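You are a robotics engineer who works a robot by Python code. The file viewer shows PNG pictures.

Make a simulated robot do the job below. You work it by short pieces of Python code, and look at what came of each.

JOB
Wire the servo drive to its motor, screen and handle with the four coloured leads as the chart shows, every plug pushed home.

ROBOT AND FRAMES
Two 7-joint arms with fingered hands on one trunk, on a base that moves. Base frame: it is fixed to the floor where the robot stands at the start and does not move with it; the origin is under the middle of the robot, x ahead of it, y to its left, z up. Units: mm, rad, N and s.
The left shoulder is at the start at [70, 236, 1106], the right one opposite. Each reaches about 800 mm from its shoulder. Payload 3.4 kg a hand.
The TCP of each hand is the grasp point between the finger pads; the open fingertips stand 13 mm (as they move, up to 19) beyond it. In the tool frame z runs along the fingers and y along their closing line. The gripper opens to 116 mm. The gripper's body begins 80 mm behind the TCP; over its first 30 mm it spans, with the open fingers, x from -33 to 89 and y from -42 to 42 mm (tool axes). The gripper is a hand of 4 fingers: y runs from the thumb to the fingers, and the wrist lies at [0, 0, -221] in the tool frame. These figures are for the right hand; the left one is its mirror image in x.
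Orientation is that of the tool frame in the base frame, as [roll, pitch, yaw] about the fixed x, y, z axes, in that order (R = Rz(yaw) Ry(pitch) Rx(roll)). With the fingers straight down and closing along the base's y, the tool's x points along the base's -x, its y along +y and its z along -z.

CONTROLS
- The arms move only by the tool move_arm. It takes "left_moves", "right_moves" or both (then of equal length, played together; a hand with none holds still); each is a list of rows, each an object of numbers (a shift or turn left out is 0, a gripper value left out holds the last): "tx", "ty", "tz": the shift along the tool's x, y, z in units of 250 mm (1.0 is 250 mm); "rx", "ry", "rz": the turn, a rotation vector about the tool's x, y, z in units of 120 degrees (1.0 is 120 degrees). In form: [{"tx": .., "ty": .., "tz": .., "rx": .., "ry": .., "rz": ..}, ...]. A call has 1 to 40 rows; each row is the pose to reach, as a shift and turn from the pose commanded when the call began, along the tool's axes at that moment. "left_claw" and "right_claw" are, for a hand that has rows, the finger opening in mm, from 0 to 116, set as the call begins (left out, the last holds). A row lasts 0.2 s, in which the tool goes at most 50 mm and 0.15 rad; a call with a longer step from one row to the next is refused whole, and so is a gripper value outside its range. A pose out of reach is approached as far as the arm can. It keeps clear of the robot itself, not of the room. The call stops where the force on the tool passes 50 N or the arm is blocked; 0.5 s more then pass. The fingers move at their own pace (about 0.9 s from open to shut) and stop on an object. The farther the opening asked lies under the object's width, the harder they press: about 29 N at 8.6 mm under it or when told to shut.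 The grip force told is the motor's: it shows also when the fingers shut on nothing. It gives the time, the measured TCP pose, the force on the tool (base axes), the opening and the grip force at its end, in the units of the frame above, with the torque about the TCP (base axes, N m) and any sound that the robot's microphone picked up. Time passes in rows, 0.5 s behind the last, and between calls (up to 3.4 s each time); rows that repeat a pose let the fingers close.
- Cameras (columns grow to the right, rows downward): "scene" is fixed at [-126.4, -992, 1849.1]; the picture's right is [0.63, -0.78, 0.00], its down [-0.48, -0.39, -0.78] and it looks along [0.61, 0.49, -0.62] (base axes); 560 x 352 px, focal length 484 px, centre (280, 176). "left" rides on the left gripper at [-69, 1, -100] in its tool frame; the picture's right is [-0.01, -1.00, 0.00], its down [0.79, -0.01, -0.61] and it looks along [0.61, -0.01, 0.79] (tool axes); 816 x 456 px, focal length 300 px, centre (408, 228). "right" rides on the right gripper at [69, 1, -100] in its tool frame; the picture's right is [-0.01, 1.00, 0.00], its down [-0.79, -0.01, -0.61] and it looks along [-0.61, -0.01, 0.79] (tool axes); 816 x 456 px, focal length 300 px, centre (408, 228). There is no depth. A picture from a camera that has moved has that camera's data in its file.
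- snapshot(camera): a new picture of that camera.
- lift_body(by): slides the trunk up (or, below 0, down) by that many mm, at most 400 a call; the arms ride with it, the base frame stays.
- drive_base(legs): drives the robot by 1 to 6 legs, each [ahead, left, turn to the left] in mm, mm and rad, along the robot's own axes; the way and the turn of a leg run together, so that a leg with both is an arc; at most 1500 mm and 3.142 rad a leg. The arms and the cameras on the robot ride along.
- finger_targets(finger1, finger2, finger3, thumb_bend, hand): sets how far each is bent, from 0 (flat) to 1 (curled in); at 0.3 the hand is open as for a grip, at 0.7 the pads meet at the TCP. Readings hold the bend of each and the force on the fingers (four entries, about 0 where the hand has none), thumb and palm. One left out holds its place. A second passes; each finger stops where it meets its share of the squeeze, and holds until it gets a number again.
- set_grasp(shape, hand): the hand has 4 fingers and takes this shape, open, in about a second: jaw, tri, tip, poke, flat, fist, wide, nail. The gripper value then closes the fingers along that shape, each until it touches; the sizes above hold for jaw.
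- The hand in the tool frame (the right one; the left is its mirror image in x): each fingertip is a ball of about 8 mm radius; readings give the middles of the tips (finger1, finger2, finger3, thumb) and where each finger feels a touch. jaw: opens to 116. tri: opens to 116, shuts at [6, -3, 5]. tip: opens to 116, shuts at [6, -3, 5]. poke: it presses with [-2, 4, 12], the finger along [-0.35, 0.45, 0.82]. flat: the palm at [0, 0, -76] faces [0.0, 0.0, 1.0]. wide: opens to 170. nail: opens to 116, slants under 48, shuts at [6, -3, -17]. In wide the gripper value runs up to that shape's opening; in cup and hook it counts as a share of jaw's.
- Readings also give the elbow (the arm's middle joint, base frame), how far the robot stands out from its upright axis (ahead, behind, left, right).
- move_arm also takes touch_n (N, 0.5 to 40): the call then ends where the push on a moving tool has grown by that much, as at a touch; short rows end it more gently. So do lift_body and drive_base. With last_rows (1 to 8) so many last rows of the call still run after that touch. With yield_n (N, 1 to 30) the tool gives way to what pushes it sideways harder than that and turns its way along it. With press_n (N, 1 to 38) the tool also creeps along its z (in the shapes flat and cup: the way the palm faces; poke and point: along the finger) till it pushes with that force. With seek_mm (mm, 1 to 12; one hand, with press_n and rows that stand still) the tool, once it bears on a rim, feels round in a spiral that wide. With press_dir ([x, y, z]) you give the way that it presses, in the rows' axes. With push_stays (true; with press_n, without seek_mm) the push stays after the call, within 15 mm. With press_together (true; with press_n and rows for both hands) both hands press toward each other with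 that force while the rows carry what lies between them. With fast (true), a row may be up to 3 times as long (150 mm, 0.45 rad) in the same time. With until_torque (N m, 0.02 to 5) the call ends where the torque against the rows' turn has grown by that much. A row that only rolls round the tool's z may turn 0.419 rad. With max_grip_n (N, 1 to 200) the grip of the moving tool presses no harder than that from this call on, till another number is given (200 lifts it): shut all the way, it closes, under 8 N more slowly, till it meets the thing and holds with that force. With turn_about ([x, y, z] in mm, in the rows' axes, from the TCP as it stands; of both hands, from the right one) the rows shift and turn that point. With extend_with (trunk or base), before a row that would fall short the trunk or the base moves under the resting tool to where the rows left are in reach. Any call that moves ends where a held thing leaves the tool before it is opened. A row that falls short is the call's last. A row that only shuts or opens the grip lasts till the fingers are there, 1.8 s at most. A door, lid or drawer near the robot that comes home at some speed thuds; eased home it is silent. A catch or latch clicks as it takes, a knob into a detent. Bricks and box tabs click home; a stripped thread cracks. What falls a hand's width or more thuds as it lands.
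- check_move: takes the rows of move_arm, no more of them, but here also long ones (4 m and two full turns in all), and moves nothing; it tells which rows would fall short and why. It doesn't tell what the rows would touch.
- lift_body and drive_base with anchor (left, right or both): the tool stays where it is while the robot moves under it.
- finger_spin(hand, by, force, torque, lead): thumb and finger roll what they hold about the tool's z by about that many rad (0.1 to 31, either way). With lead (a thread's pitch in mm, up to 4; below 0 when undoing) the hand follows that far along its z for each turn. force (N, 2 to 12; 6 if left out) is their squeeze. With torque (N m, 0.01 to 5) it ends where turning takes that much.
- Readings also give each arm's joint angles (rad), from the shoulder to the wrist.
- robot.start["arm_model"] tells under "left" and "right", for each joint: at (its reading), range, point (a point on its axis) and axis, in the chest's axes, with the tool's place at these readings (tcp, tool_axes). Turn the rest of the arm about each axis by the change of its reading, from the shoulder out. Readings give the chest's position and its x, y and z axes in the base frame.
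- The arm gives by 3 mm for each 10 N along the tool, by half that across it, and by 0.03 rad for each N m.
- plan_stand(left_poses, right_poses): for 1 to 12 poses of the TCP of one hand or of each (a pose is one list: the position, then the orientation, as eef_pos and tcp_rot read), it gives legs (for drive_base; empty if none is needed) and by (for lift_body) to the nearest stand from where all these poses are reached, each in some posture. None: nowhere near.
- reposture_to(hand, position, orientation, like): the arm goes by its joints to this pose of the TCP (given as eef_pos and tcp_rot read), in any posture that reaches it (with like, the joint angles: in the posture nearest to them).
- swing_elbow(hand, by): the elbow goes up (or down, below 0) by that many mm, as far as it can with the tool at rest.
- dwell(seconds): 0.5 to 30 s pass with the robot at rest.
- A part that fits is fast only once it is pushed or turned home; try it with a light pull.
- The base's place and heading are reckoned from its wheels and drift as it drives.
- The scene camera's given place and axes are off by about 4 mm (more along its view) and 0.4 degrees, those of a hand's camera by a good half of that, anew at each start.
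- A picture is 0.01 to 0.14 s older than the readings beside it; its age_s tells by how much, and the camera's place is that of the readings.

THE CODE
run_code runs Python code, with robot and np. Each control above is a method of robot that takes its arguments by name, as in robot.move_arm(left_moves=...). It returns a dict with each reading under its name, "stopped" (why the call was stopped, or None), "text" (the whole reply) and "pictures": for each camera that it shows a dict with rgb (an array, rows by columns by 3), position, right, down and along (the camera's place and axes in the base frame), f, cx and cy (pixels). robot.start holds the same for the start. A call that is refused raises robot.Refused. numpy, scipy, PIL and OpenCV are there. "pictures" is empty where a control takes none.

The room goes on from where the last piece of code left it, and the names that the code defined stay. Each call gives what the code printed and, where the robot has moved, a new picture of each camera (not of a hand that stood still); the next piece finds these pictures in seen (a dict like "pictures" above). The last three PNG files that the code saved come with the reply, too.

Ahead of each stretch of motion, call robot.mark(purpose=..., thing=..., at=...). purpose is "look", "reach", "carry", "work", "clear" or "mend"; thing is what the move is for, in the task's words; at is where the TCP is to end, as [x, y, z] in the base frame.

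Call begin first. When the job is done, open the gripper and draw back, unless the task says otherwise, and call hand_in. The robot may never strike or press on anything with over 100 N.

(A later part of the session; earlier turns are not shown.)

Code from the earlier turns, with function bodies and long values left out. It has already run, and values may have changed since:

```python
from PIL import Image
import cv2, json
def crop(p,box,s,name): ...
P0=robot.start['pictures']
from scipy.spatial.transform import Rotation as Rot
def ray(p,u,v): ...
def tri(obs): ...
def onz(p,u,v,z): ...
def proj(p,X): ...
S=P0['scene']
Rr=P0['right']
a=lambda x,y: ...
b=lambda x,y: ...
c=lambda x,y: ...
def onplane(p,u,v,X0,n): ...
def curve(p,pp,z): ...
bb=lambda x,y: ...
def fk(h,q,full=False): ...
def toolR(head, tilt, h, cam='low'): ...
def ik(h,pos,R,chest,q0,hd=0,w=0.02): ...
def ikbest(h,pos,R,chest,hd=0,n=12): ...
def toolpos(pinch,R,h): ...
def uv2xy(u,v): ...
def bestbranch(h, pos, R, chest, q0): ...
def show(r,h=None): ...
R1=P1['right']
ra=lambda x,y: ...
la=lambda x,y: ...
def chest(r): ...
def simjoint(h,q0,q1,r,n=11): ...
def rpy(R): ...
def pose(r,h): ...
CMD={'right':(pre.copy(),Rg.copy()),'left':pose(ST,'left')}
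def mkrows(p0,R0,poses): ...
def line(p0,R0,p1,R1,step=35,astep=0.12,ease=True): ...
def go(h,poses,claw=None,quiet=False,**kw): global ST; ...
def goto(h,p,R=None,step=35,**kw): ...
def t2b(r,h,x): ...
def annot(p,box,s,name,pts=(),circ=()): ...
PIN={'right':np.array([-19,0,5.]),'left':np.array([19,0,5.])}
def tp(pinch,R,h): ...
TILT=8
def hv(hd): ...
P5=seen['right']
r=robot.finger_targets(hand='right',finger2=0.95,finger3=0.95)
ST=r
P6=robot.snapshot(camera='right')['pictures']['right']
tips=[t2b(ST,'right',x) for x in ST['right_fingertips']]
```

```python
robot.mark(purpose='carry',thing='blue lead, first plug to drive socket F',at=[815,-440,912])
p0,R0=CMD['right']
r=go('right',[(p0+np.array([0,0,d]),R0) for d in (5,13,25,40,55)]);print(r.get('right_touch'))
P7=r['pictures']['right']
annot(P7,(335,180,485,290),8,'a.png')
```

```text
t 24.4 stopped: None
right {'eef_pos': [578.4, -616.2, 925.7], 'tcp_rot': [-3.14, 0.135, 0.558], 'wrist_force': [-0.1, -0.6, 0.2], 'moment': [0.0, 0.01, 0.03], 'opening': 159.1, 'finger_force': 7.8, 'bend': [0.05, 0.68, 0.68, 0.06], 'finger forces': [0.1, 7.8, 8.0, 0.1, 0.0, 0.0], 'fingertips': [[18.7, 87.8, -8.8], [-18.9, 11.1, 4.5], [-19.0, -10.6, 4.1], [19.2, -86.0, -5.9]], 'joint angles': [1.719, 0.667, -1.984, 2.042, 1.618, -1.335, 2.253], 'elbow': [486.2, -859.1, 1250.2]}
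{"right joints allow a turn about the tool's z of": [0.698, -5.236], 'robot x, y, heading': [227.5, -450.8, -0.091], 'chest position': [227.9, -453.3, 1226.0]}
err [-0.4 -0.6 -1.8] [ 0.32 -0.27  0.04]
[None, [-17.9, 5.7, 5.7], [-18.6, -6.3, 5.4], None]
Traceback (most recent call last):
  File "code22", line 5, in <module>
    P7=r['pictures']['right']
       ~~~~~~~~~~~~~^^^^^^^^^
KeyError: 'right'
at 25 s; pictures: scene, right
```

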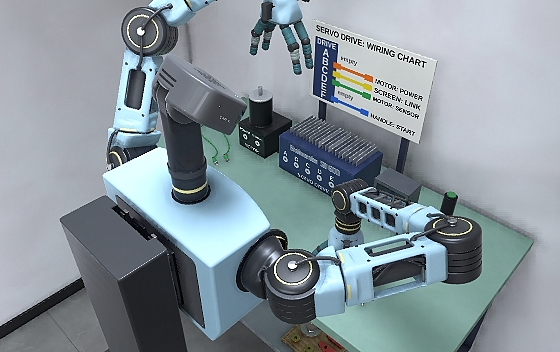

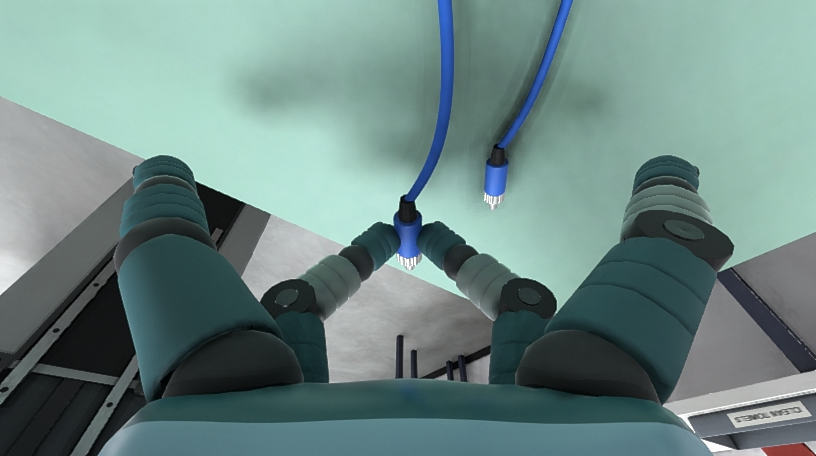

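```python
P7=seen['right']
rb=lambda x,y:(370+x/6,185+y/6)
Fx,e=tri([(R1,*rb(1057,122)),(Rr,*c(91,515)),(S,*a(496,767))]);print('F',Fx.round(1),e)
STx,e=tri([(R1,*rb(197,141)),(S,*a(853,966))]);print('START',STx.round(1),e)
LKx,e=tri([(R1,*rb(624,132)),(S,*a(664,860))]);print('LINK',LKx.round(1),e)
def arc(h,ctrl,hd0,hd1,tilt0=None,tilt1=None,step=34,astep=0.11,hs=(0,1)):
    # bezier path of the pinch point, heading turns on the way
    tilt0=TILT if tilt0 is None else tilt0;tilt1=TILT if tilt1 is None else tilt1
    C=np.array(ctrl,float);ss=np.linspace(0,1,400)
    def bez(s):
        Q=C.copy()
        while len(Q)>1: Q=Q[:-1]*(1-s)+Q[1:]*s
        return Q[0]
    def at(s):
        w=np.clip((s-hs[0])/(hs[1]-hs[0]),0,1)
        R=toolR(hd0+(hd1-hd0)*w,tilt0+(tilt1-tilt0)*w,h);return tp(bez(s),R,h),R
    A=[at(s) for s in ss]
    cost=np.r_[0,np.cumsum([max(np.linalg.norm(A[i+1][0]-A[i][0])/step,np.linalg.norm(Rot.from_matrix(A[i][1].T@A[i+1][1]).as_rotvec())/astep) for i in range(399)])]
    n=int(np.ceil(cost[-1]*1.15))+1;out=[]
    for i in range(1,n+1):
        s=i/n;s=0.6*s+0.4*(3*s*s-2*s**3)
        out.append(at(np.interp(s*cost[-1],cost,ss)))
    return out
def check(h,poses):
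    r=robot.check_move(**{h+'_moves':mkrows(*CMD[h],poses)});print(len(poses),r['text']);return r
def pinch(h): p,R=CMD[h];return p+R@PIN[h]
NIN=hv(-5)
tgt=np.array([Fx[0],Fx[1],911])-NIN*82
poses=arc('right',[pinch('right'),(560,-520,975),(660,-430,950),tgt],-148.3,-5,hs=(0,0.9))
r=check('right',poses)
```

```text
F [ 855.1 -443.3  910.3] [1.8, 2.0, 3.6]
START [ 825.4 -742.8  919.3] [1.6, 1.6]
LINK [ 831.9 -597.2  925.8] [1.2, 1.2]
29 every row is in reach
right fingertips at the last pose, as now bent (base frame): [[743.0, -346.0, 918.0], [775.0, -426.0, 911.0], [773.0, -448.0, 911.0], [727.0, -519.0, 916.0]]
at 25 s; pictures: scene
```

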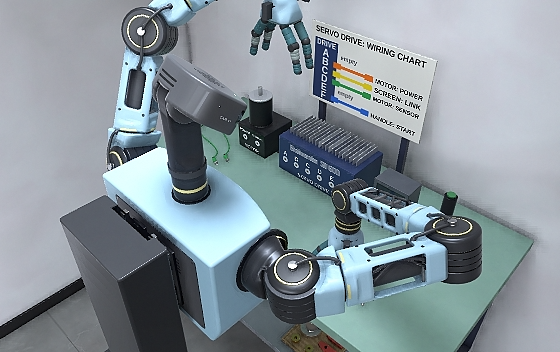

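```python
r=go('right',poses);print(r.get('right_touch'))
```

```text
t 31.5 stopped: None
right {'eef_pos': [754.4, -432.9, 910.9], 'tcp_rot': [3.136, 0.138, 3.049], 'wrist_force': [-0.7, -0.4, 0.6], 'moment': [0.02, -0.02, -0.01], 'opening': 159.1, 'finger_force': 6.3, 'bend': [0.05, 0.69, 0.69, 0.06], 'finger forces': [0.1, 6.6, 6.5, 0.0, 0.1, 0.1], 'fingertips': [[18.7, 87.8, -8.8], [-18.9, 9.9, 4.7], [-18.9, -10.3, 3.1], [19.2, -86.0, -5.9]], 'joint angles': [1.538, -0.08, -1.85, 1.058, 1.548, -1.251, -0.408], 'elbow': [544.9, -671.4, 1205.5]}
{"right joints allow a turn about the tool's z of": [3.316, -2.443], 'robot x, y, heading': [227.5, -450.8, -0.091], 'chest position': [228.4, -451.6, 1223.4]}
err [ 0.4  1.6 -2.4] [ 0.32  0.06 -0.26]
[None, [-18.2, 4.6, 5.9], [-18.2, -5.6, 6.0], None]
at 32 s; pictures: scene, right
```

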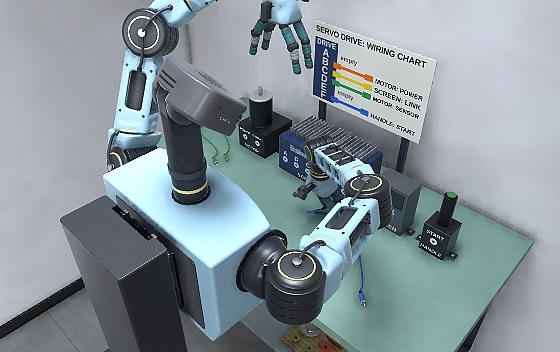

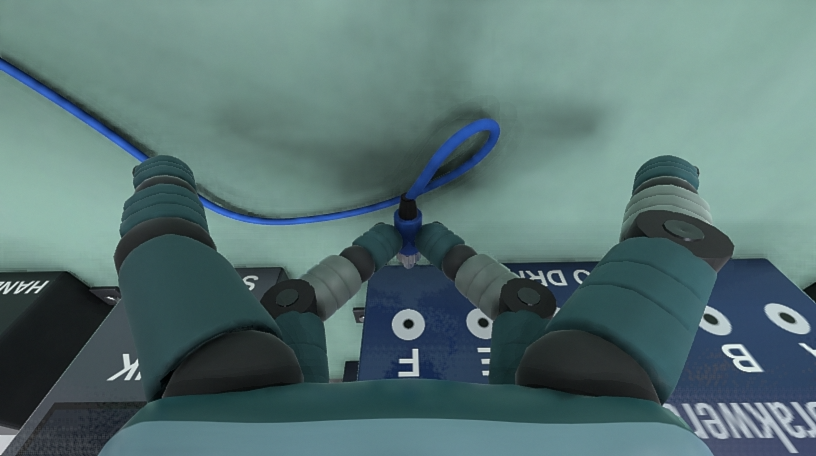

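```python
P8=seen['right'];S8=ST
def side(ps,box,s,name):
    x0,y0,x1,y1=box
    Image.fromarray(np.hstack([cv2.resize(p['rgb'][y0:y1,x0:x1],None,fx=s,fy=s,interpolation=cv2.INTER_CUBIC) for p in ps])).save(name)
side([P6,P7,P8],(378,185,438,280),8,'a.png')
def ring(p,u,v,rad=22,dbg=False):
    # centre of the white socket ring near (u,v): ellipse through its outer edge, and of the dark hole
    k=6;x0,y0=int(u-rad),int(v-rad)
    g=cv2.resize(p['rgb'][y0:y0+2*rad,x0:x0+2*rad].astype(np.float32).mean(2),None,fx=k,fy=k,interpolation=cv2.INTER_CUBIC)
    th=(np.percentile(g,92)+np.percentile(g,25))/2
    m=(g>th).astype(np.uint8)
    cs,hi=cv2.findContours(m,cv2.RETR_CCOMP,cv2.CHAIN_APPROX_NONE)
    out=[]
    for cc,hh in zip(cs,hi[0]):
        if len(cc)>30:
            (cx,cy),(w,h_),an=cv2.fitEllipse(cc)
            out.append(('hole' if hh[3]>=0 else 'ring',round(x0+(cx+.5)/k,2),round(y0+(cy+.5)/k,2),round(w/k,1),round(h_/k,1)))
    return [o for o in out if np.hypot(o[1]-u,o[2]-v)<6]
for u,v in [(408,324),(787,318),(714,320)]: print(ring(P8,u,v,28 if u>700 else 22))
crop(P8,(340,240,520,380),6,'b.png')
```

```text
[('ring', 408.41, 324.67, 30.9, 32.9), ('hole', 408.51, 324.01, 10.1, 11.0)]
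[('ring', 787.36, 318.75, 21.1, 50.6), ('hole', 787.49, 318.05, 7.9, 19.0)]
[('ring', 715.19, 322.41, 23.5, 33.5)]
at 32 s; pictures: a.png, b.png
```

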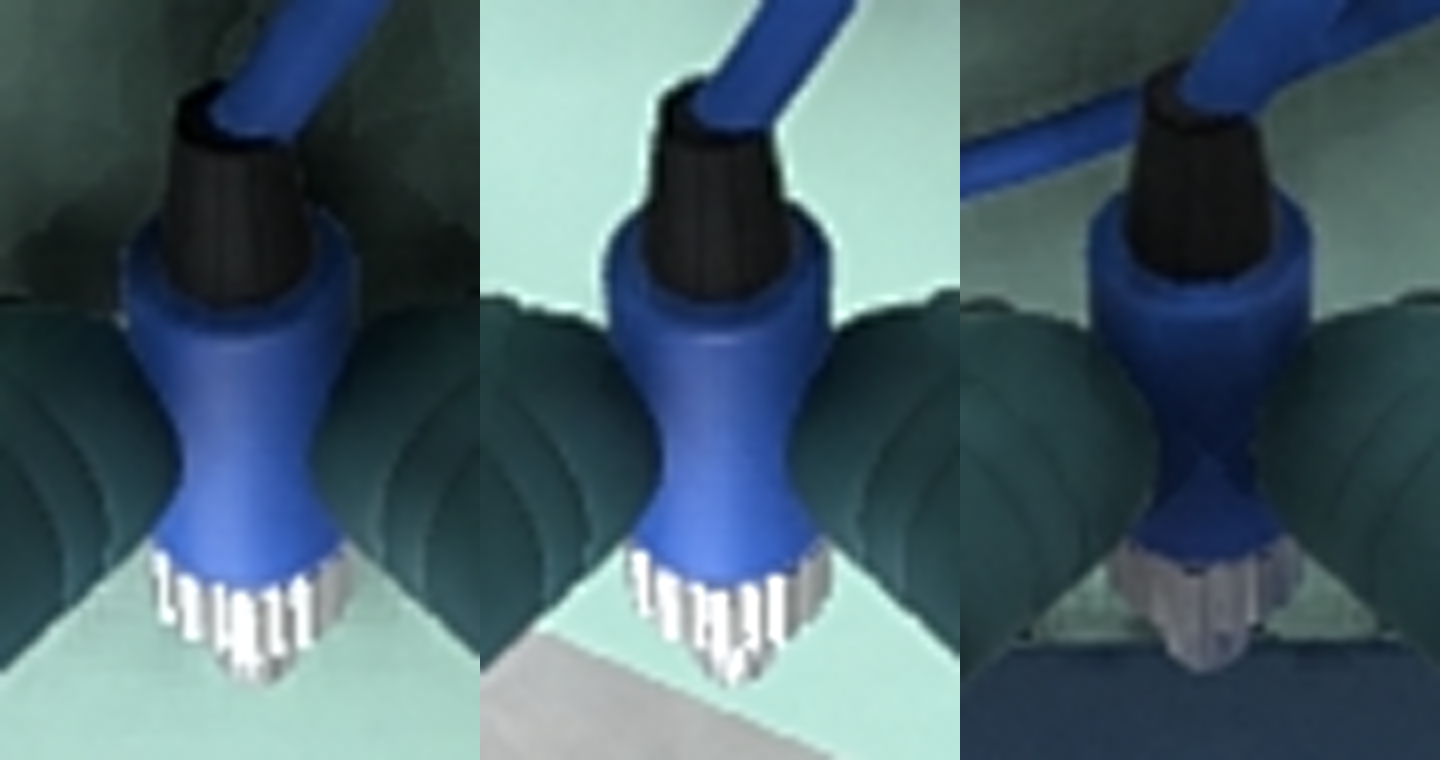

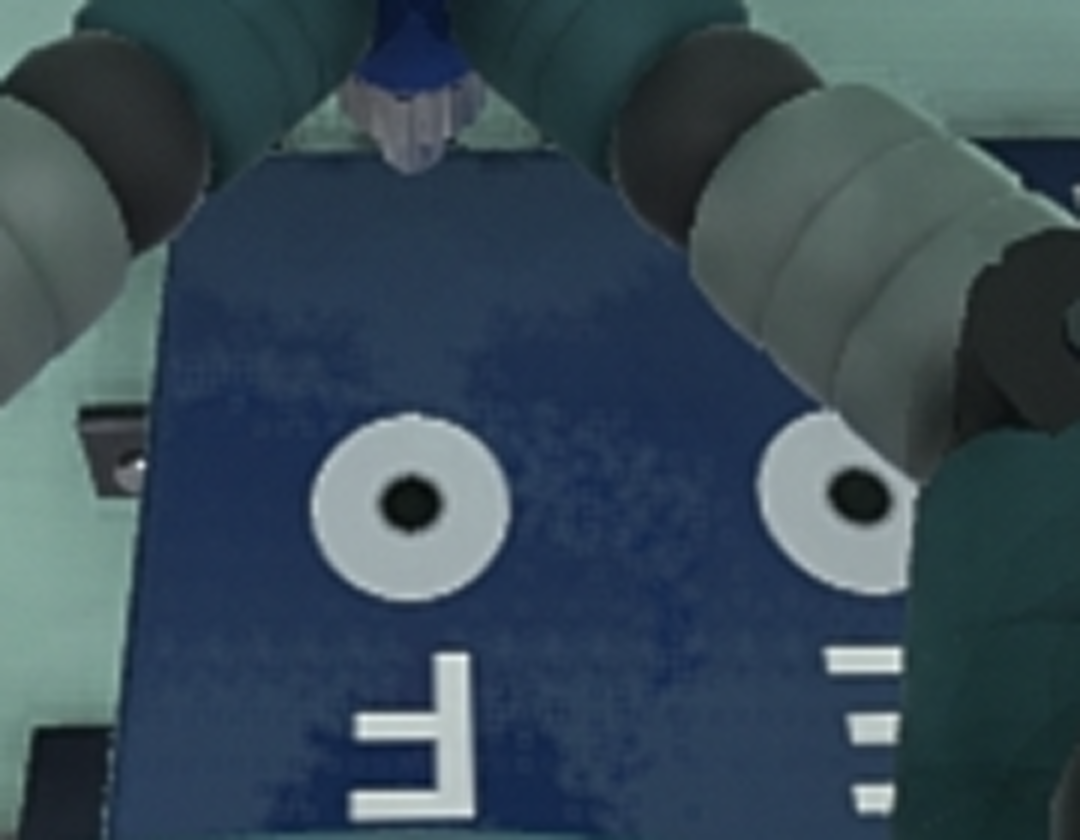

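```python
CAMT={}
for h in('right','left'):
    p,R=pose(robot.start,h);cp=P0[h]
    CAMT[h]=dict(position=np.array([69,1,-100.]) if h=='right' else np.array([-69,1,-100.]),right=R.T@cp['right'],down=R.T@cp['down'],along=R.T@cp['along'],f=cp['f'],cx=cp['cx'],cy=cp['cy'])
    print(h,R.T@(cp['position']-p),{k:np.round(v,4) for k,v in CAMT[h].items()})
# "plug frame": origin at the nominal pinch, f ahead along the plug, l left, u up (for the hand at its working tilt)
def camP(h,tilt=None):
    R=toolR(0,TILT if tilt is None else tilt,h);C=CAMT[h]
    return dict(position=R@(C['position']-PIN[h]),right=R@C['right'],down=R@C['down'],along=R@C['along'],f=C['f'],cx=C['cx'],cy=C['cy'])
CP=camP('right');print(CP)
def two_sockets(CP,uv1,uv2,dist):
    o,d1=ray(CP,*uv1);o,d2=ray(CP,*uv2)
    k=d1[2]/d2[2];s=dist/np.linalg.norm(d1-k*d2)
    X1=o+s*d1;X2=o+s*k*d2;dd=X2-X1
    return X1,X2,np.degrees(np.arctan(-dd[0]/dd[1]))
print(two_sockets(CP,(408.48,324.05),(787.5,318.05),243))
for z in (-2,-3,-4):
    print(z,'rear',onz(CP,408,216.2,z).round(1),'rear edge',onz(CP,408+13.9,216.2,z).round(1),'tipball',onz(CP,408.5,185+672/8-5.3,z).round(1))
for z in (-1,-2,-3):
    print('on table',z,'rear',onz(CP,408,185+265/8,z).round(1),'tipball',onz(CP,409.3,185+688/8-5.3,z).round(1))
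# bottom edge of the panel gives the bench height
for x in (81,83): print(onplane(CP,408,240+152/6,np.array([x,0,0]),np.array([1,0,0])))
```

```text
right [ 71.00156694   1.04597917 -99.96951245] {'position': array([  69.,    1., -100.]), 'right': array([-9.400e-03,  9.999e-01, -6.000e-04]), 'down': array([-0.795 , -0.0078, -0.6066]), 'along': array([-0.6065, -0.0053,  0.7951]), 'f': np.float64(299.5), 'cx': np.float64(408.0), 'cy': np.float64(228.0)}
left [-68.40026502   1.00100071 -99.53336999] {'position': array([ -69.,    1., -100.]), 'right': array([-1.050e-02, -9.999e-01,  1.000e-04]), 'down': array([ 0.7937, -0.0084, -0.6083]), 'along': array([ 0.6083, -0.0064,  0.7937]), 'f': np.float64(299.5), 'cx': np.float64(408.0), 'cy': np.float64(228.0)}
{'position': array([-101.75676565,    1.        ,   91.73091433]), 'right': array([0.00923488, 0.99991847, 0.00190182]), 'down': array([ 0.70285986, -0.00776866,  0.71136052]), 'along': array([ 0.71126631, -0.0052991 , -0.70295142]), 'f': 299.5, 'cx': 408.0, 'cy': 228.0}
(array([82.52232345, -0.21738895, -1.68143803]), array([ 77.57788972, 242.7323025 ,  -1.68143803]), np.float64(1.165904266791523))
-2 rear [-14.1   0.4  -2. ] rear edge [-14.    6.3  -2. ] tipball [18.8  0.3 -2. ]
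-3 rear [-13.2   0.4  -3. ] rear edge [-13.1   6.4  -3. ] tipball [20.1  0.3 -3. ]
-4 rear [-12.2   0.3  -4. ] rear edge [-12.2   6.4  -4. ] tipball [21.4  0.3 -4. ]
on table -1 rear [-13.9   0.4  -1. ] tipball [19.2  0.7 -1. ]
on table -2 rear [-13.    0.3  -2. ] tipball [20.5  0.7 -2. ]
on table -3 rear [-12.    0.3  -3. ] tipball [21.8  0.7 -3. ]
[ 81.          -0.43378906 -48.79543854]
[ 83.          -0.44947974 -50.33328971]
at 32 s; pictures: none, as the robot has not moved
```

```python
HD={'right':-5.0,'left':0}
def rel(h,f=0,l=0,u=0,dh=0,dt=0):
    # pose shifted in the plug frame, turned about the pinch
    p,R=CMD[h];Rp=R@toolR(0,TILT,h).T
    pn=p+R@PIN[h]+Rp@np.array([f,l,u])
    R2=Rp@Rot.from_euler('z',dh,degrees=True).as_matrix()@toolR(0,TILT+dt,h)
    return pn-R2@PIN[h],R2
def snap(h): return robot.snapshot(camera=h)['pictures'][h]
p1,R1_=rel('right',54,-0.5-0.5,1.8,dh=1.0)
r=goto('right',p1,R1_,step=20);print(r.get('right_touch'))
P9=snap('right');crop(P9,(358,185,458,315),8,'a.png')
```

```text
t 32.8 stopped: stopped in row 3 (right hand): the held thing left the tool; the commanded pose is now the measured one
right {'eef_pos': [771.1, -435.1, 913.1], 'tcp_rot': [-3.141, 0.141, 3.057], 'wrist_force': [-1.3, 0.0, 0.3], 'moment': [0.0, -0.06, -0.02], 'opening': 159.1, 'finger_force': 0.0, 'bend': [0.05, 0.72, 0.72, 0.06], 'finger forces': [0.1, 0.1, 0.0, 0.0, 0.0, 0.0], 'fingertips': [[18.7, 87.8, -8.8], [-19.4, 5.3, 2.6], [-19.1, -6.4, 1.9], [19.2, -86.0, -5.9]], 'joint angles': [1.513, -0.117, -1.822, 0.944, 1.541, -1.271, -0.489], 'elbow': [545.7, -658.3, 1200.3]}
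{"right joints allow a turn about the tool's z of": [3.491, -2.443], 'robot x, y, heading': [227.5, -450.7, -0.091], 'chest position': [228.2, -451.8, 1223.4], 'stopped in row 3 (right hand)': 'the held thing left the tool; the commanded pose is now the measured one'}
err [-36.6   5.4  -2. ] [-0.04 -0.08 -0.85]
None
at 33 s; pictures: scene, right, a.png
```

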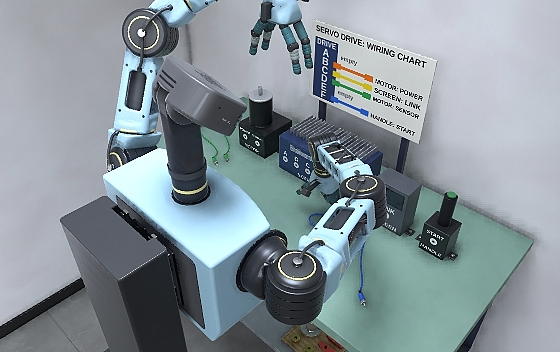

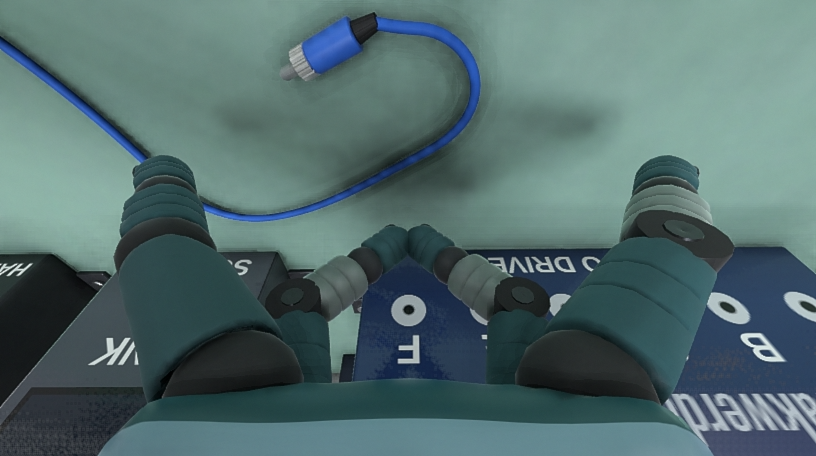

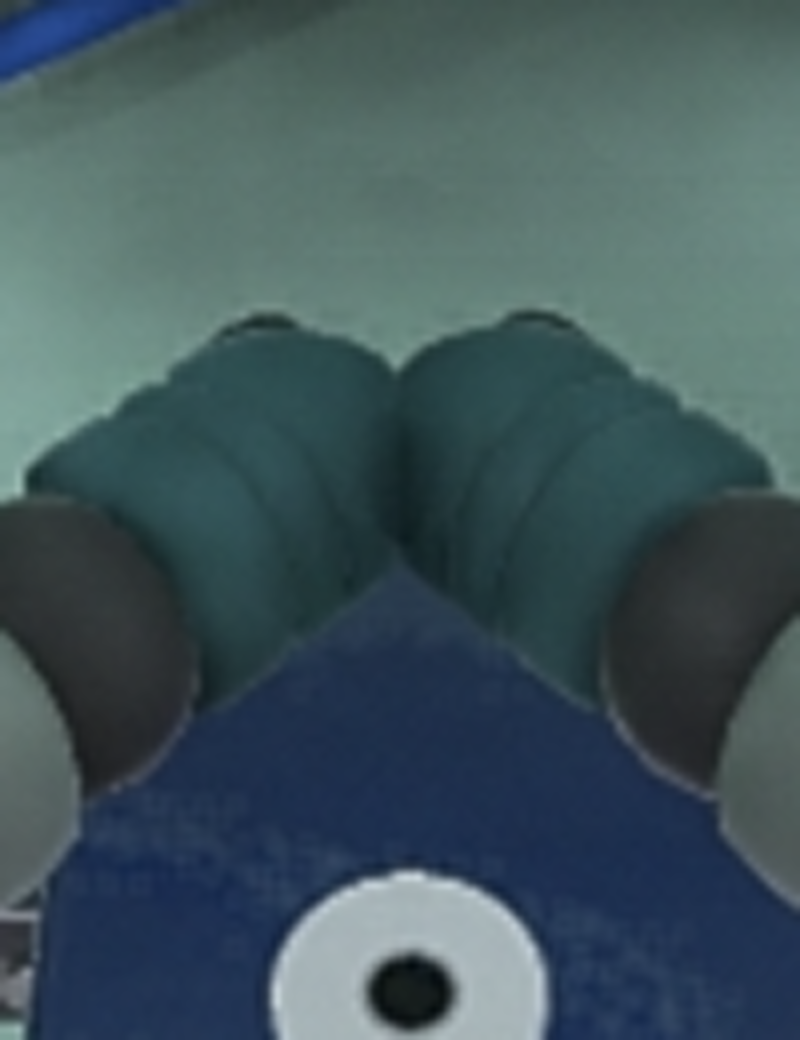

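```python
P10=snap('right');Image.fromarray(P10['rgb']).save('a.png');print(P10['age_s'])
crop(P10,(260,0,500,140),5,'b.png')
```

```text
0.043
at 34 s; pictures: a.png, b.png
```

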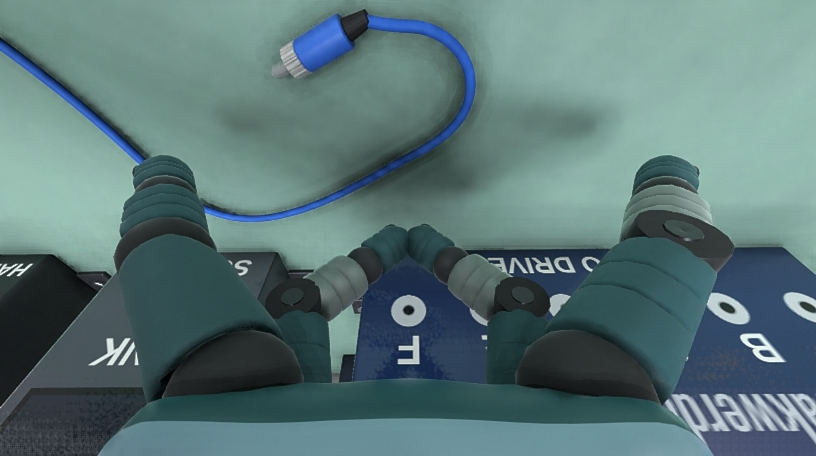

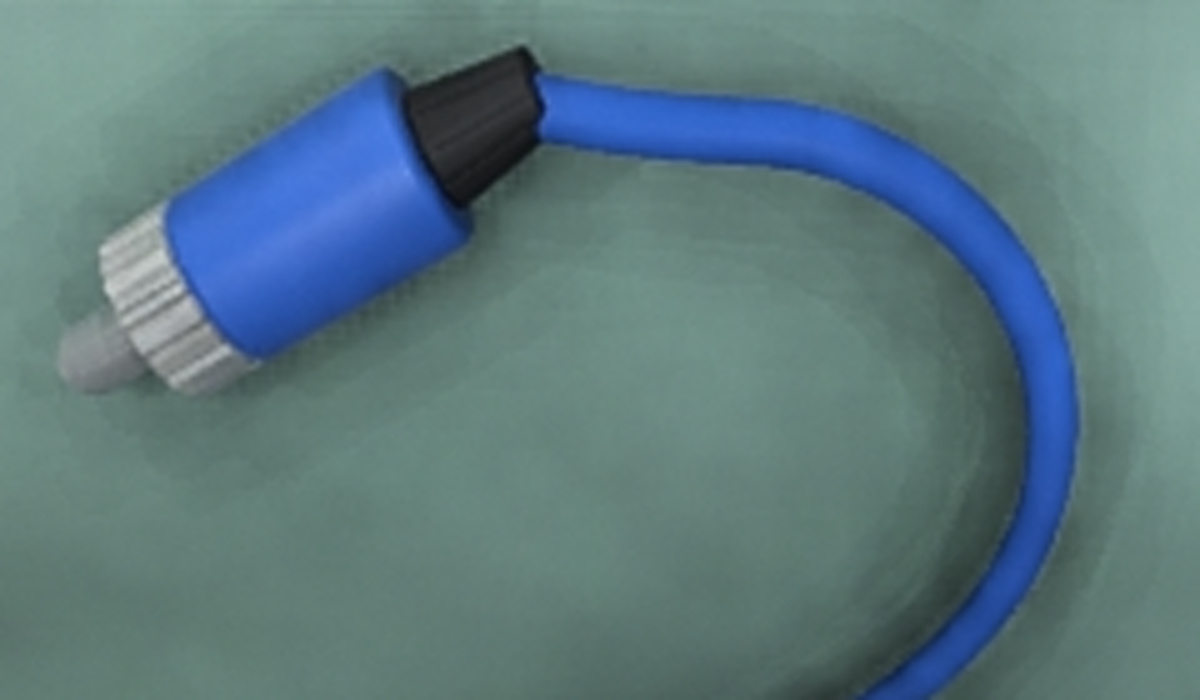

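```python
P10=snap('right')
def plugpose(p,tipuv,bootuv,z=866):
    T=onz(p,*tipuv,z);B=onz(p,*bootuv,z);d=T-B
    return T,B,np.degrees(np.arctan2(d[1],d[0])),np.linalg.norm(d)
q=lambda x,y:(260+x/5,y/5)
print(plugpose(P10,q(62,375),q(530,90)))
print('rear',onz(P10,*q(430,150),866).round(1),'front',onz(P10,*q(222,275),866).round(1),'collar',onz(P10,*q(150,315),866).round(1), np.linalg.norm(onz(P10,*q(385,70),866)-onz(P10,*q(470,232),866)))
print([onz(P10,u,v,862).round(0).tolist() for u,v in [(368,21),(400,25),(430,29),(460,52),(470,90),(455,130),(400,165),(330,200),(260,218),(205,205),(140,160),(0,40)]])
crop(P10,(260,0,500,140),5,'b.png')
```

```text
(array([ 725.7795742, -488.858845 ,  866.       ]), array([ 709.63360357, -445.3536667 ,  866.        ]), np.float64(-69.63872212577348), np.float64(46.40466469961521))
rear [ 712.7 -453.8  866. ] front [ 719.6 -472.7  866. ] collar [ 722.  -479.7  866. ] 11.805333949931041
[[711.0, -445.0, 862.0], [714.0, -433.0, 862.0], [716.0, -421.0, 862.0], [726.0, -409.0, 862.0], [741.0, -404.0, 862.0], [760.0, -411.0, 862.0], [778.0, -440.0, 862.0], [799.0, -485.0, 862.0], [809.0, -534.0, 862.0], [795.0, -563.0, 862.0], [762.0, -579.0, 862.0], [704.0, -595.0, 862.0]]
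at 34 s; pictures: b.png
```

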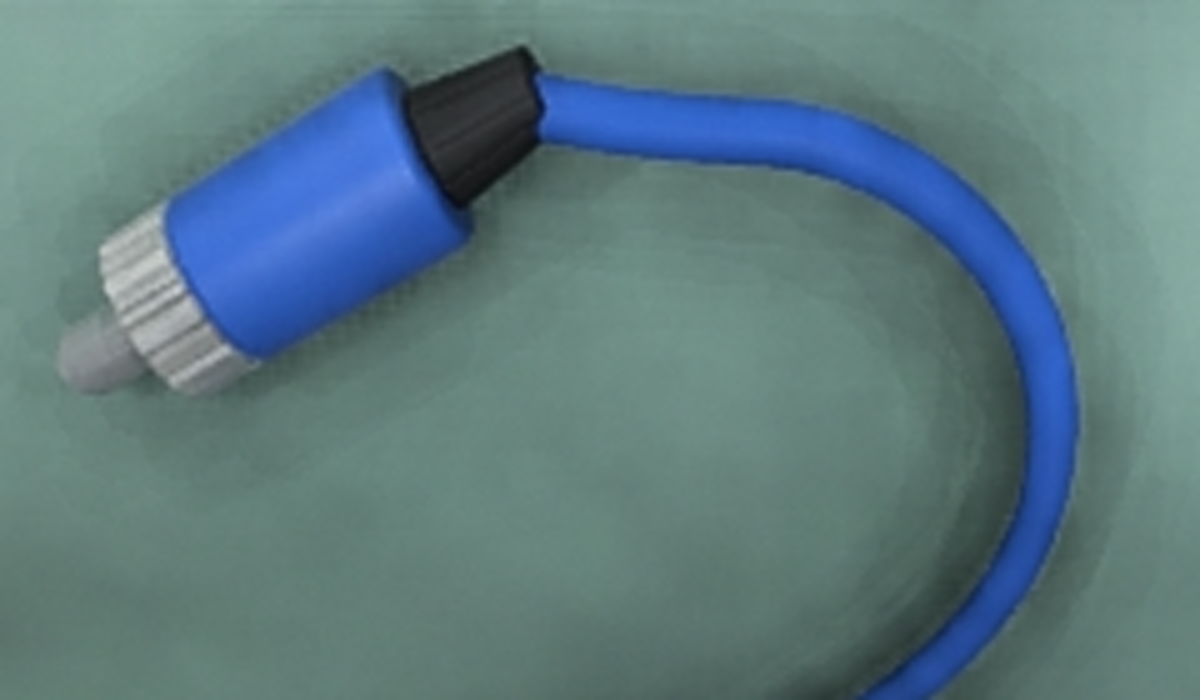

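```python
TILT=0
Rg=toolR(-69.6,TILT,'right')
robot.mark(purpose='mend',thing='blue lead, first plug',at=tp((715.5,-461.4,866),Rg,'right').tolist())
r=robot.set_grasp(shape='nail',hand='right');show(r,'right')
r=goto('right',tp((715.5,-461.4,893),Rg,'right'),Rg,claw=26)
```

```text
t 34.9 stopped: None
right {'eef_pos': [768.4, -434.9, 912.9], 'tcp_rot': [-3.14, 0.135, 3.058], 'wrist_force': [0.0, -0.2, 0.3], 'moment': [-0.04, 0.0, 0.02], 'opening': 115.7, 'finger_force': 0.0, 'bend': [0.29, 0.32, 0.32, 0.3], 'finger forces': [0.0, 0.0, 0.0, 0.1, 0.1, 0.1], 'fingertips': [[19.5, 67.2, 4.1], [-19.3, 62.4, 6.0], [-19.5, -62.9, 4.8], [18.6, -66.6, 5.2]], 'joint angles': [1.513, -0.117, -1.822, 0.946, 1.543, -1.272, -0.487], 'elbow': [545.7, -658.3, 1200.3]}
{'robot x, y, heading': [227.5, -450.8, -0.091], 'chest position': [228.3, -451.6, 1223.4]}
t 38.0 stopped: None
right {'eef_pos': [706.7, -445.7, 898.0], 'tcp_rot': [3.141, -0.008, 1.925], 'wrist_force': [0.0, -1.0, 0.8], 'moment': [-0.02, 0.0, 0.0], 'opening': 26.1, 'finger_force': 0.0, 'bend': [0.65, 0.65, 0.66, 0.48], 'finger forces': [0.0, 0.1, 0.0, 0.1, 0.1, 0.1], 'fingertips': [[19.5, 21.6, -17.5], [-19.1, 21.1, -16.7], [-18.4, -21.3, -17.6], [18.6, -21.2, -16.7]], 'joint angles': [1.504, 0.01, -1.824, 1.203, 1.602, -1.306, 0.747], 'elbow': [546.9, -694.7, 1195.0]}
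{"right joints allow a turn about the tool's z of": [2.269, -3.665], 'robot x, y, heading': [227.5, -450.8, -0.091], 'chest position': [228.2, -451.8, 1223.4]}
err [-2.2 -2.1  0. ] [ 0.44  0.13 -0.11]
at 38 s; pictures: scene, right
```

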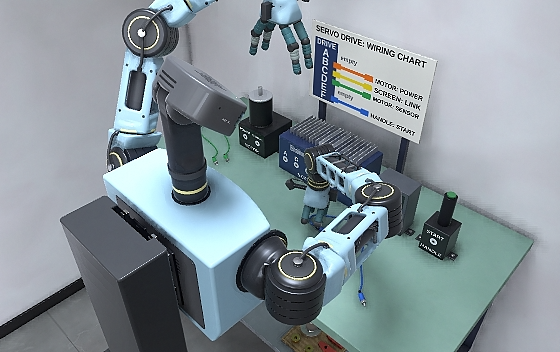

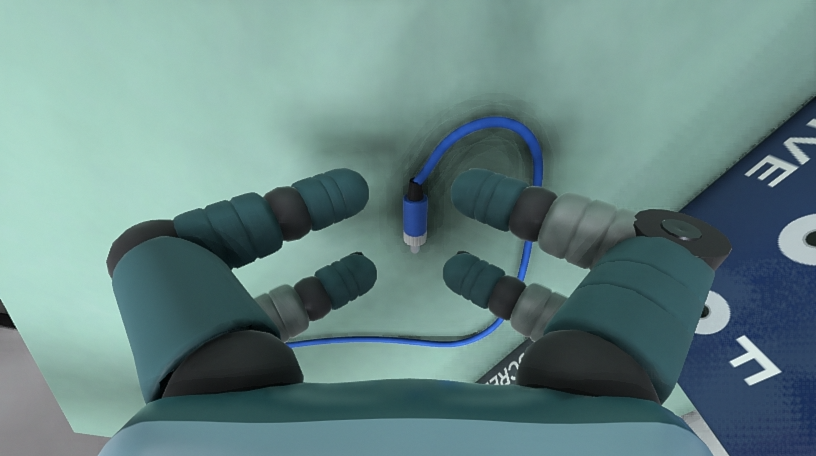

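```python
P11=seen['right']
PIN={'right':np.array([-19,0,-17.]),'left':np.array([19,0,-17.])}
CP=camP('right')
zrel=866-(ST['right_eef_pos'][2]+17);print(zrel)
print('front finger',[onplane(CP,u,v,np.zeros(3),np.array([1,0,0])).round(0).tolist() for u,v in [(463,272),(508,296),(545,310)]])
print('rear finger',[onplane(CP,u,v,np.array([-38,0,0]),np.array([1,0,0])).round(0).tolist() for u,v in [(475,193),(533,212),(590,232),(670,240)]])
crop(P11,(330,105,560,300),5,'a.png')
```

```text
-49.0
front finger [[0.0, 23.0, -3.0], [0.0, 37.0, 10.0], [0.0, 49.0, 16.0]]
rear finger [[-38.0, 22.0, -1.0], [-38.0, 37.0, 10.0], [-38.0, 49.0, 20.0], [-38.0, 68.0, 23.0]]
at 38 s; pictures: a.png
```

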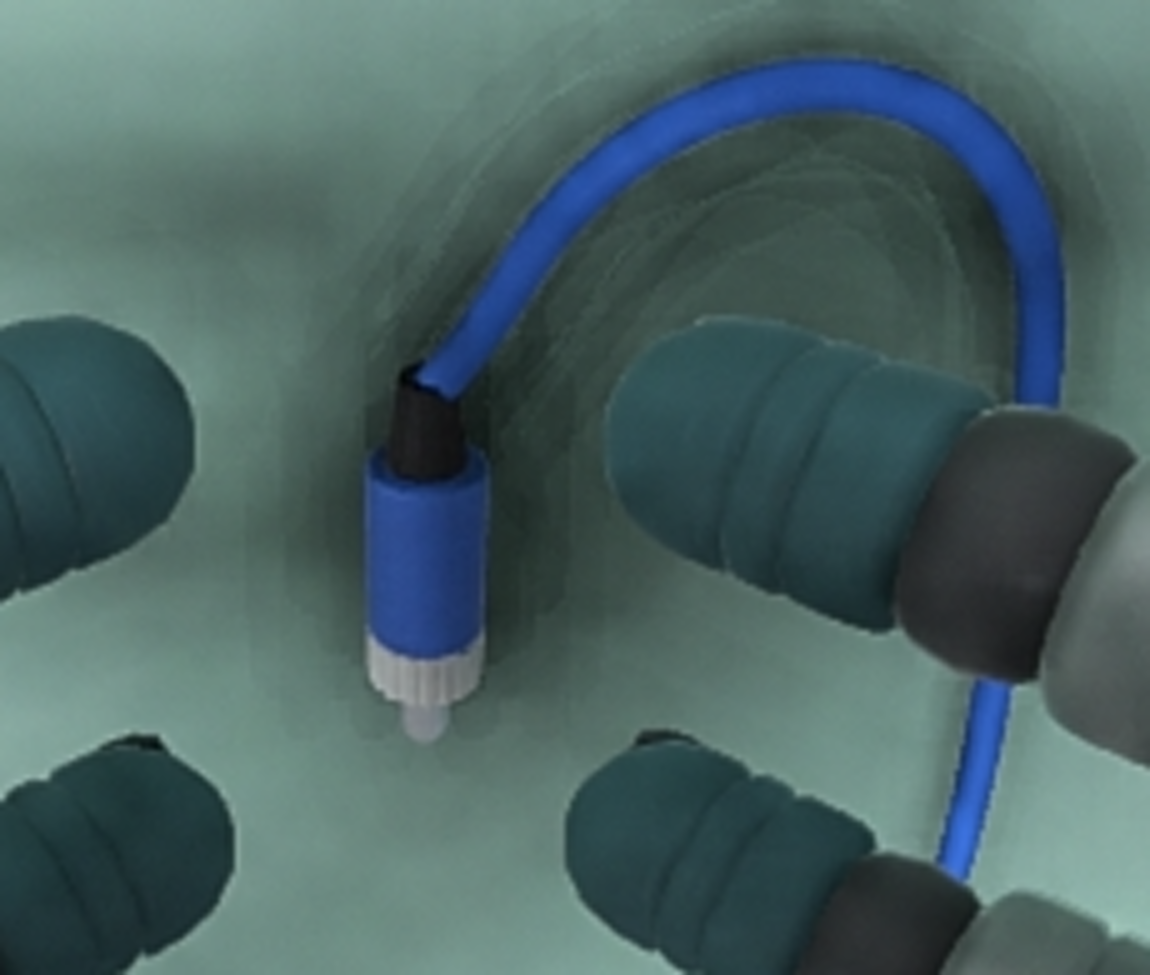

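```python
q=lambda x,y:(330+x/5,105+y/5)
for nm,xy in dict(tip=(425,722),front=(426,635),rear=(427,465),boot=(425,383)).items(): print(nm,onz(CP,*q(*xy),-49.5).round(1))
print('dia',onz(CP,*q(489,468),-49.5)-onz(CP,*q(365,468),-49.5))
print([onz(CP,*q(*xy),-52.5).round(0).tolist()[:2] for xy in [(445,380),(500,300),(560,215),(640,145),(730,100),(830,85),(960,120),(1035,260)]])
print('mid front tips',onplane(CP,*q((234+566)/2,845),np.zeros(3),np.array([1,0,0])), onplane(CP,*q(566,845),np.zeros(3),np.array([1,0,0])))
print('mid rear tips',onplane(CP,*q((194+608)/2,432),np.array([-38,0,0]),np.array([1,0,0])))
```

```text
tip [ 29.    4.1 -49.5]
front [ 15.9   4.1 -49.5]
rear [ -6.4   4.1 -49.5]
boot [-15.9   3.9 -49.5]
dia [ 0.12554968 12.83695512  0.        ]
[[-15.0, 6.0], [-23.0, 11.0], [-32.0, 17.0], [-39.0, 24.0], [-43.0, 31.0], [-44.0, 40.0], [-41.0, 52.0], [-27.0, 63.0]]
mid front tips [ 0.          1.02233794 -1.76869854] [ 0.         14.38915958 -1.63953427]
mid rear tips [-38.           1.29398096  -2.31411152]
at 38 s; pictures: none, as the robot has not moved
```

```python
PIN={'right':np.array([-19,0,5.]),'left':np.array([19,0,5.])}
CP=camP('right')
print('jaw distal', [onplane(camP('right',0),u,v,np.zeros(3),np.array([1,0,0])).round(0).tolist() for u,v in [(457.5,239),(481,262)]])
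r=robot.finger_targets(hand='right',finger1=0.05,thumb_bend=0.05,finger2=0.61,finger3=0.61);show(r,'right');ST=r
p1,R1_=rel('right',2.6,3.0,-8,dt=3);TILT=3
r=goto('right',p1,R1_)
```

```text
jaw distal [[0.0, 23.0, -2.0], [0.0, 31.0, 14.0]]
t 39.4 stopped: None
right {'eef_pos': [706.7, -445.7, 898.0], 'tcp_rot': [-3.14, -0.008, 1.925], 'wrist_force': [0.1, 0.1, 0.7], 'moment': [-0.02, 0.03, 0.0], 'opening': 82.7, 'finger_force': 0.0, 'bend': [0.52, 0.73, 0.73, 0.39], 'finger forces': [0.0, 0.1, 0.1, 0.1, 0.1, 0.0], 'fingertips': [[18.8, 35.0, -4.9], [-18.7, 7.8, -6.8], [-18.4, -8.5, -6.8], [19.1, -62.0, 1.2]], 'joint angles': [1.504, 0.012, -1.822, 1.203, 1.604, -1.306, 0.747], 'elbow': [546.9, -694.7, 1195.0]}
{'robot x, y, heading': [227.5, -450.8, -0.091], 'chest position': [228.2, -451.8, 1223.3]}
t 40.3 stopped: None
right {'eef_pos': [711.5, -446.3, 889.5], 'tcp_rot': [-3.138, 0.047, 1.924], 'wrist_force': [-0.1, 0.5, 0.3], 'moment': [0.0, 0.04, 0.0], 'opening': 121.4, 'finger_force': 0.1, 'bend': [0.42, 0.64, 0.64, 0.0], 'finger forces': [0.1, 0.1, 0.0, 0.0, 0.0, 0.0], 'fingertips': [[19.3, 47.6, 0.0], [-19.0, 17.5, 2.8], [-19.8, -17.3, 1.8], [19.1, -87.4, -8.0]], 'joint angles': [1.496, -0.035, -1.848, 1.147, 1.581, -1.323, 0.747], 'elbow': [543.8, -681.0, 1193.9]}
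{"right joints allow a turn about the tool's z of": [2.269, -3.665], 'robot x, y, heading': [227.5, -450.8, -0.091], 'chest position': [228.2, -451.6, 1223.4]}
err [-1.  -1.5  0.5] [ 0.22  0.3  -0.17]
at 40 s; pictures: scene, right
```

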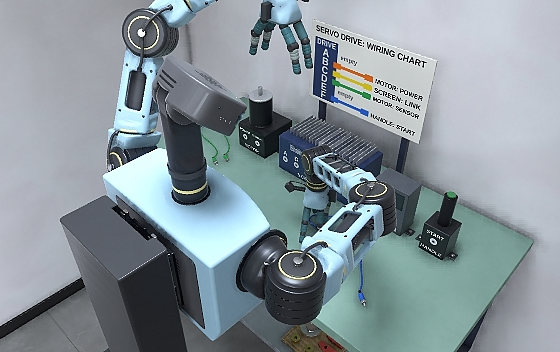

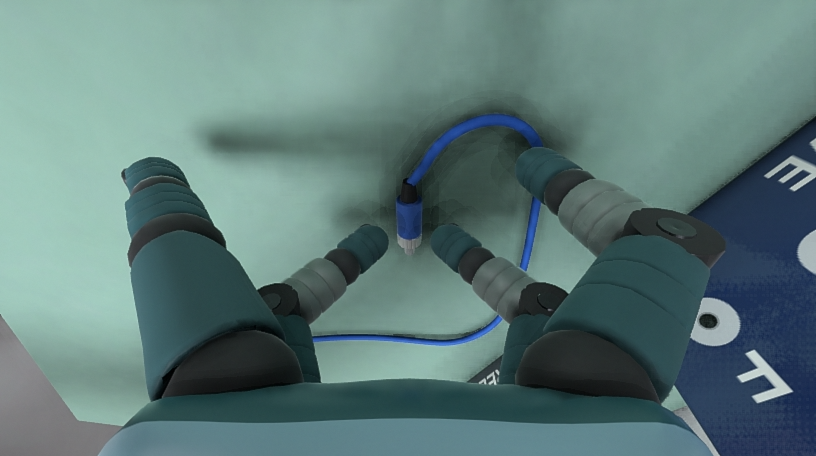

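```python
P12=seen['right'];CP=camP('right')
zrel=866.3-t2b(ST,'right',PIN['right'])[2];print(zrel)
def gridcrop(p,box,s,name,step=10):
    x0,y0,x1,y1=box
    c=cv2.resize(p['rgb'][y0:y1,x0:x1],None,fx=s,fy=s,interpolation=cv2.INTER_CUBIC).copy()
    Image.fromarray(c).save(name)
def plugmodel(kind='s'):
    # rings (f, radius) from the body's middle
    return [(-20.5,3.2),(-11,6.3),(11,6.3),(17.5,6.1)],(24.5,2.7)
def drawplug(p,CP,ctr,yaw,pitch,box,s,name,model=None,extra=()):
    rings,tip=model or plugmodel()
    x0,y0,x1,y1=box
    c=cv2.resize(p['rgb'][y0:y1,x0:x1],None,fx=s,fy=s,interpolation=cv2.INTER_CUBIC).copy()
    g=np.clip((c/255.)**0.75*255,0,255).astype(np.uint8).copy()
    R=Rot.from_euler('yz',[-pitch,yaw],degrees=True).as_matrix();ctr=np.array(ctr,float)
    f=lambda X:((proj(CP,X)-[x0,y0])*s*16).astype(np.int32)
    T=np.linspace(0,6.283,60)
    for ff,rad in rings:
        cv2.polylines(g,[np.array([f(ctr+R@[ff,rad*np.cos(t),rad*np.sin(t)]) for t in T])],True,(255,255,0),1,cv2.LINE_AA,4)
    X=ctr+R@[tip[0],0,0];n=X-CP['position'];n/=np.linalg.norm(n);e1=np.cross(n,CP['right']);e1/=np.linalg.norm(e1);e2=np.cross(n,e1)
    cv2.polylines(g,[np.array([f(X+tip[1]*(np.cos(t)*e1+np.sin(t)*e2)) for t in T])],True,(255,0,0),1,cv2.LINE_AA,4)
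    Image.fromarray(np.hstack([np.clip((c/255.)**0.75*255,0,255).astype(np.uint8),g])).save(name)
drawplug(P12,CP,(1.5,0.8,zrel),0,0,(375,170,445,265),9,'a.png')
```

```text
-19.098224979183897
at 40 s; pictures: a.png
```

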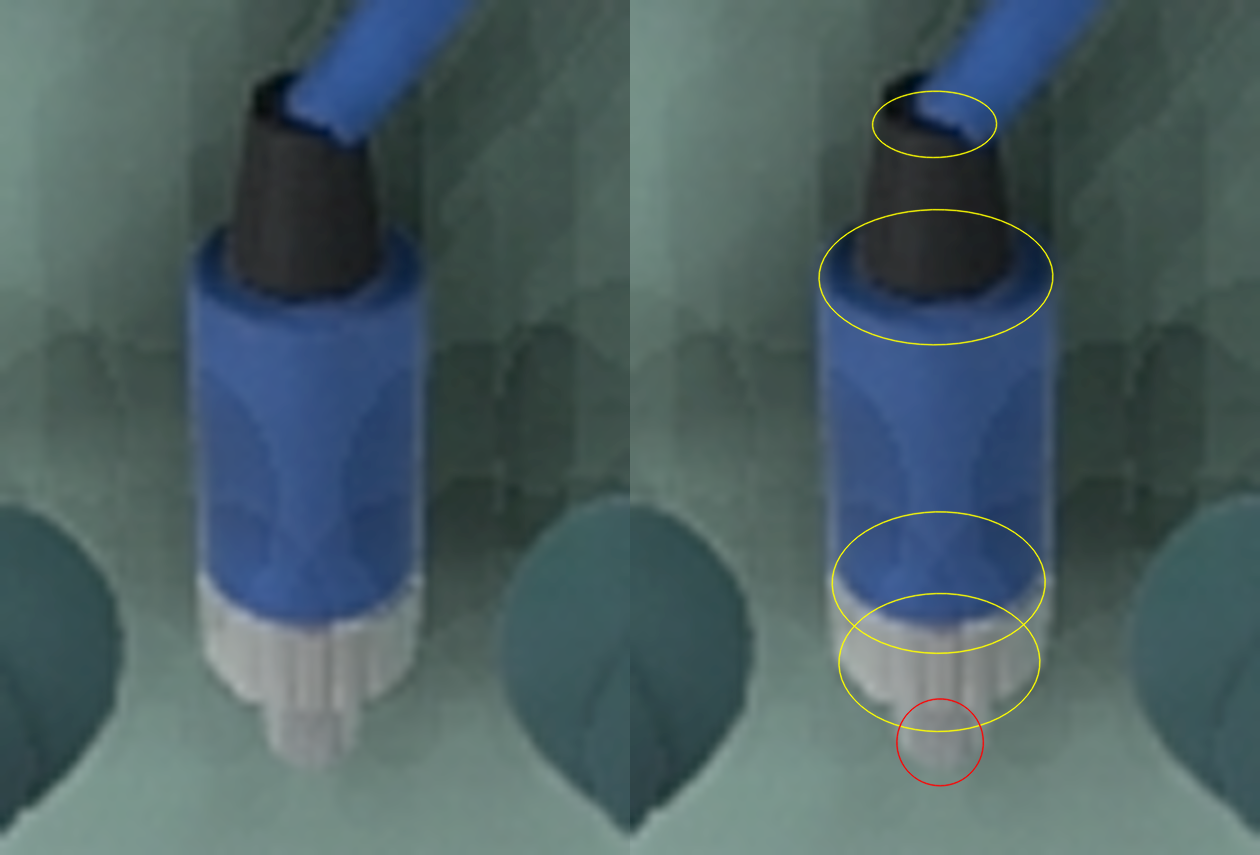

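```python
poses=[rel('right',-1.5*min(1,i/3),0,-d) for i,d in enumerate([1,2.5,4,5.5,7,8.5,10,11.5,13,14,15,16,17,18,19,20,21,22,23],1)]
r=go('right',poses,touch_n=8);print(r.get('right_touch'),t2b(r,'right',PIN['right']))
P13=snap('right');drawplug(P13,CP,(1.5,0.8,-3.5),0,0,(365,185,455,280),7,'a.png')
```

```text
t 44.2 stopped: stopped in row 17 (right hand): the force on the tool changed by as much as was asked; the commanded pose now lies on the row's line, as far along as the tool got
right {'eef_pos': [710.8, -444.7, 873.8], 'tcp_rot': [-3.139, 0.049, 1.924], 'wrist_force': [-0.3, -0.3, 2.0], 'moment': [-0.04, -0.02, 0.02], 'opening': 161.5, 'finger_force': 0.7, 'bend': [0.05, 0.61, 0.61, 0.0], 'finger forces': [0.0, 1.6, 0.3, 0.0, 0.0, 0.0], 'fingertips': [[19.5, 88.8, -7.7], [-18.0, 20.4, 3.8], [-18.7, -20.9, 5.1], [19.1, -87.4, -8.0]], 'joint angles': [1.459, -0.056, -1.859, 1.11, 1.557, -1.304, 0.744], 'elbow': [544.6, -678.2, 1184.1]}
{"right joints allow a turn about the tool's z of": [2.269, -3.665], 'robot x, y, heading': [227.4, -450.8, -0.091], 'chest position': [228.0, -451.7, 1223.3], 'stopped in row 17 (right hand)': "the force on the tool changed by as much as was asked; the commanded pose now lies on the row's line, as far along as the tool got"}
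err [-1.2 -1.3  7.8] [ 0.13  0.21 -0.17]
[None, [-14.2, 21.5, 13.5], [-14.0, -21.9, 14.3], None] [ 717.43686551 -462.739988    869.73664557]
at 44 s; pictures: scene, right, a.png
```

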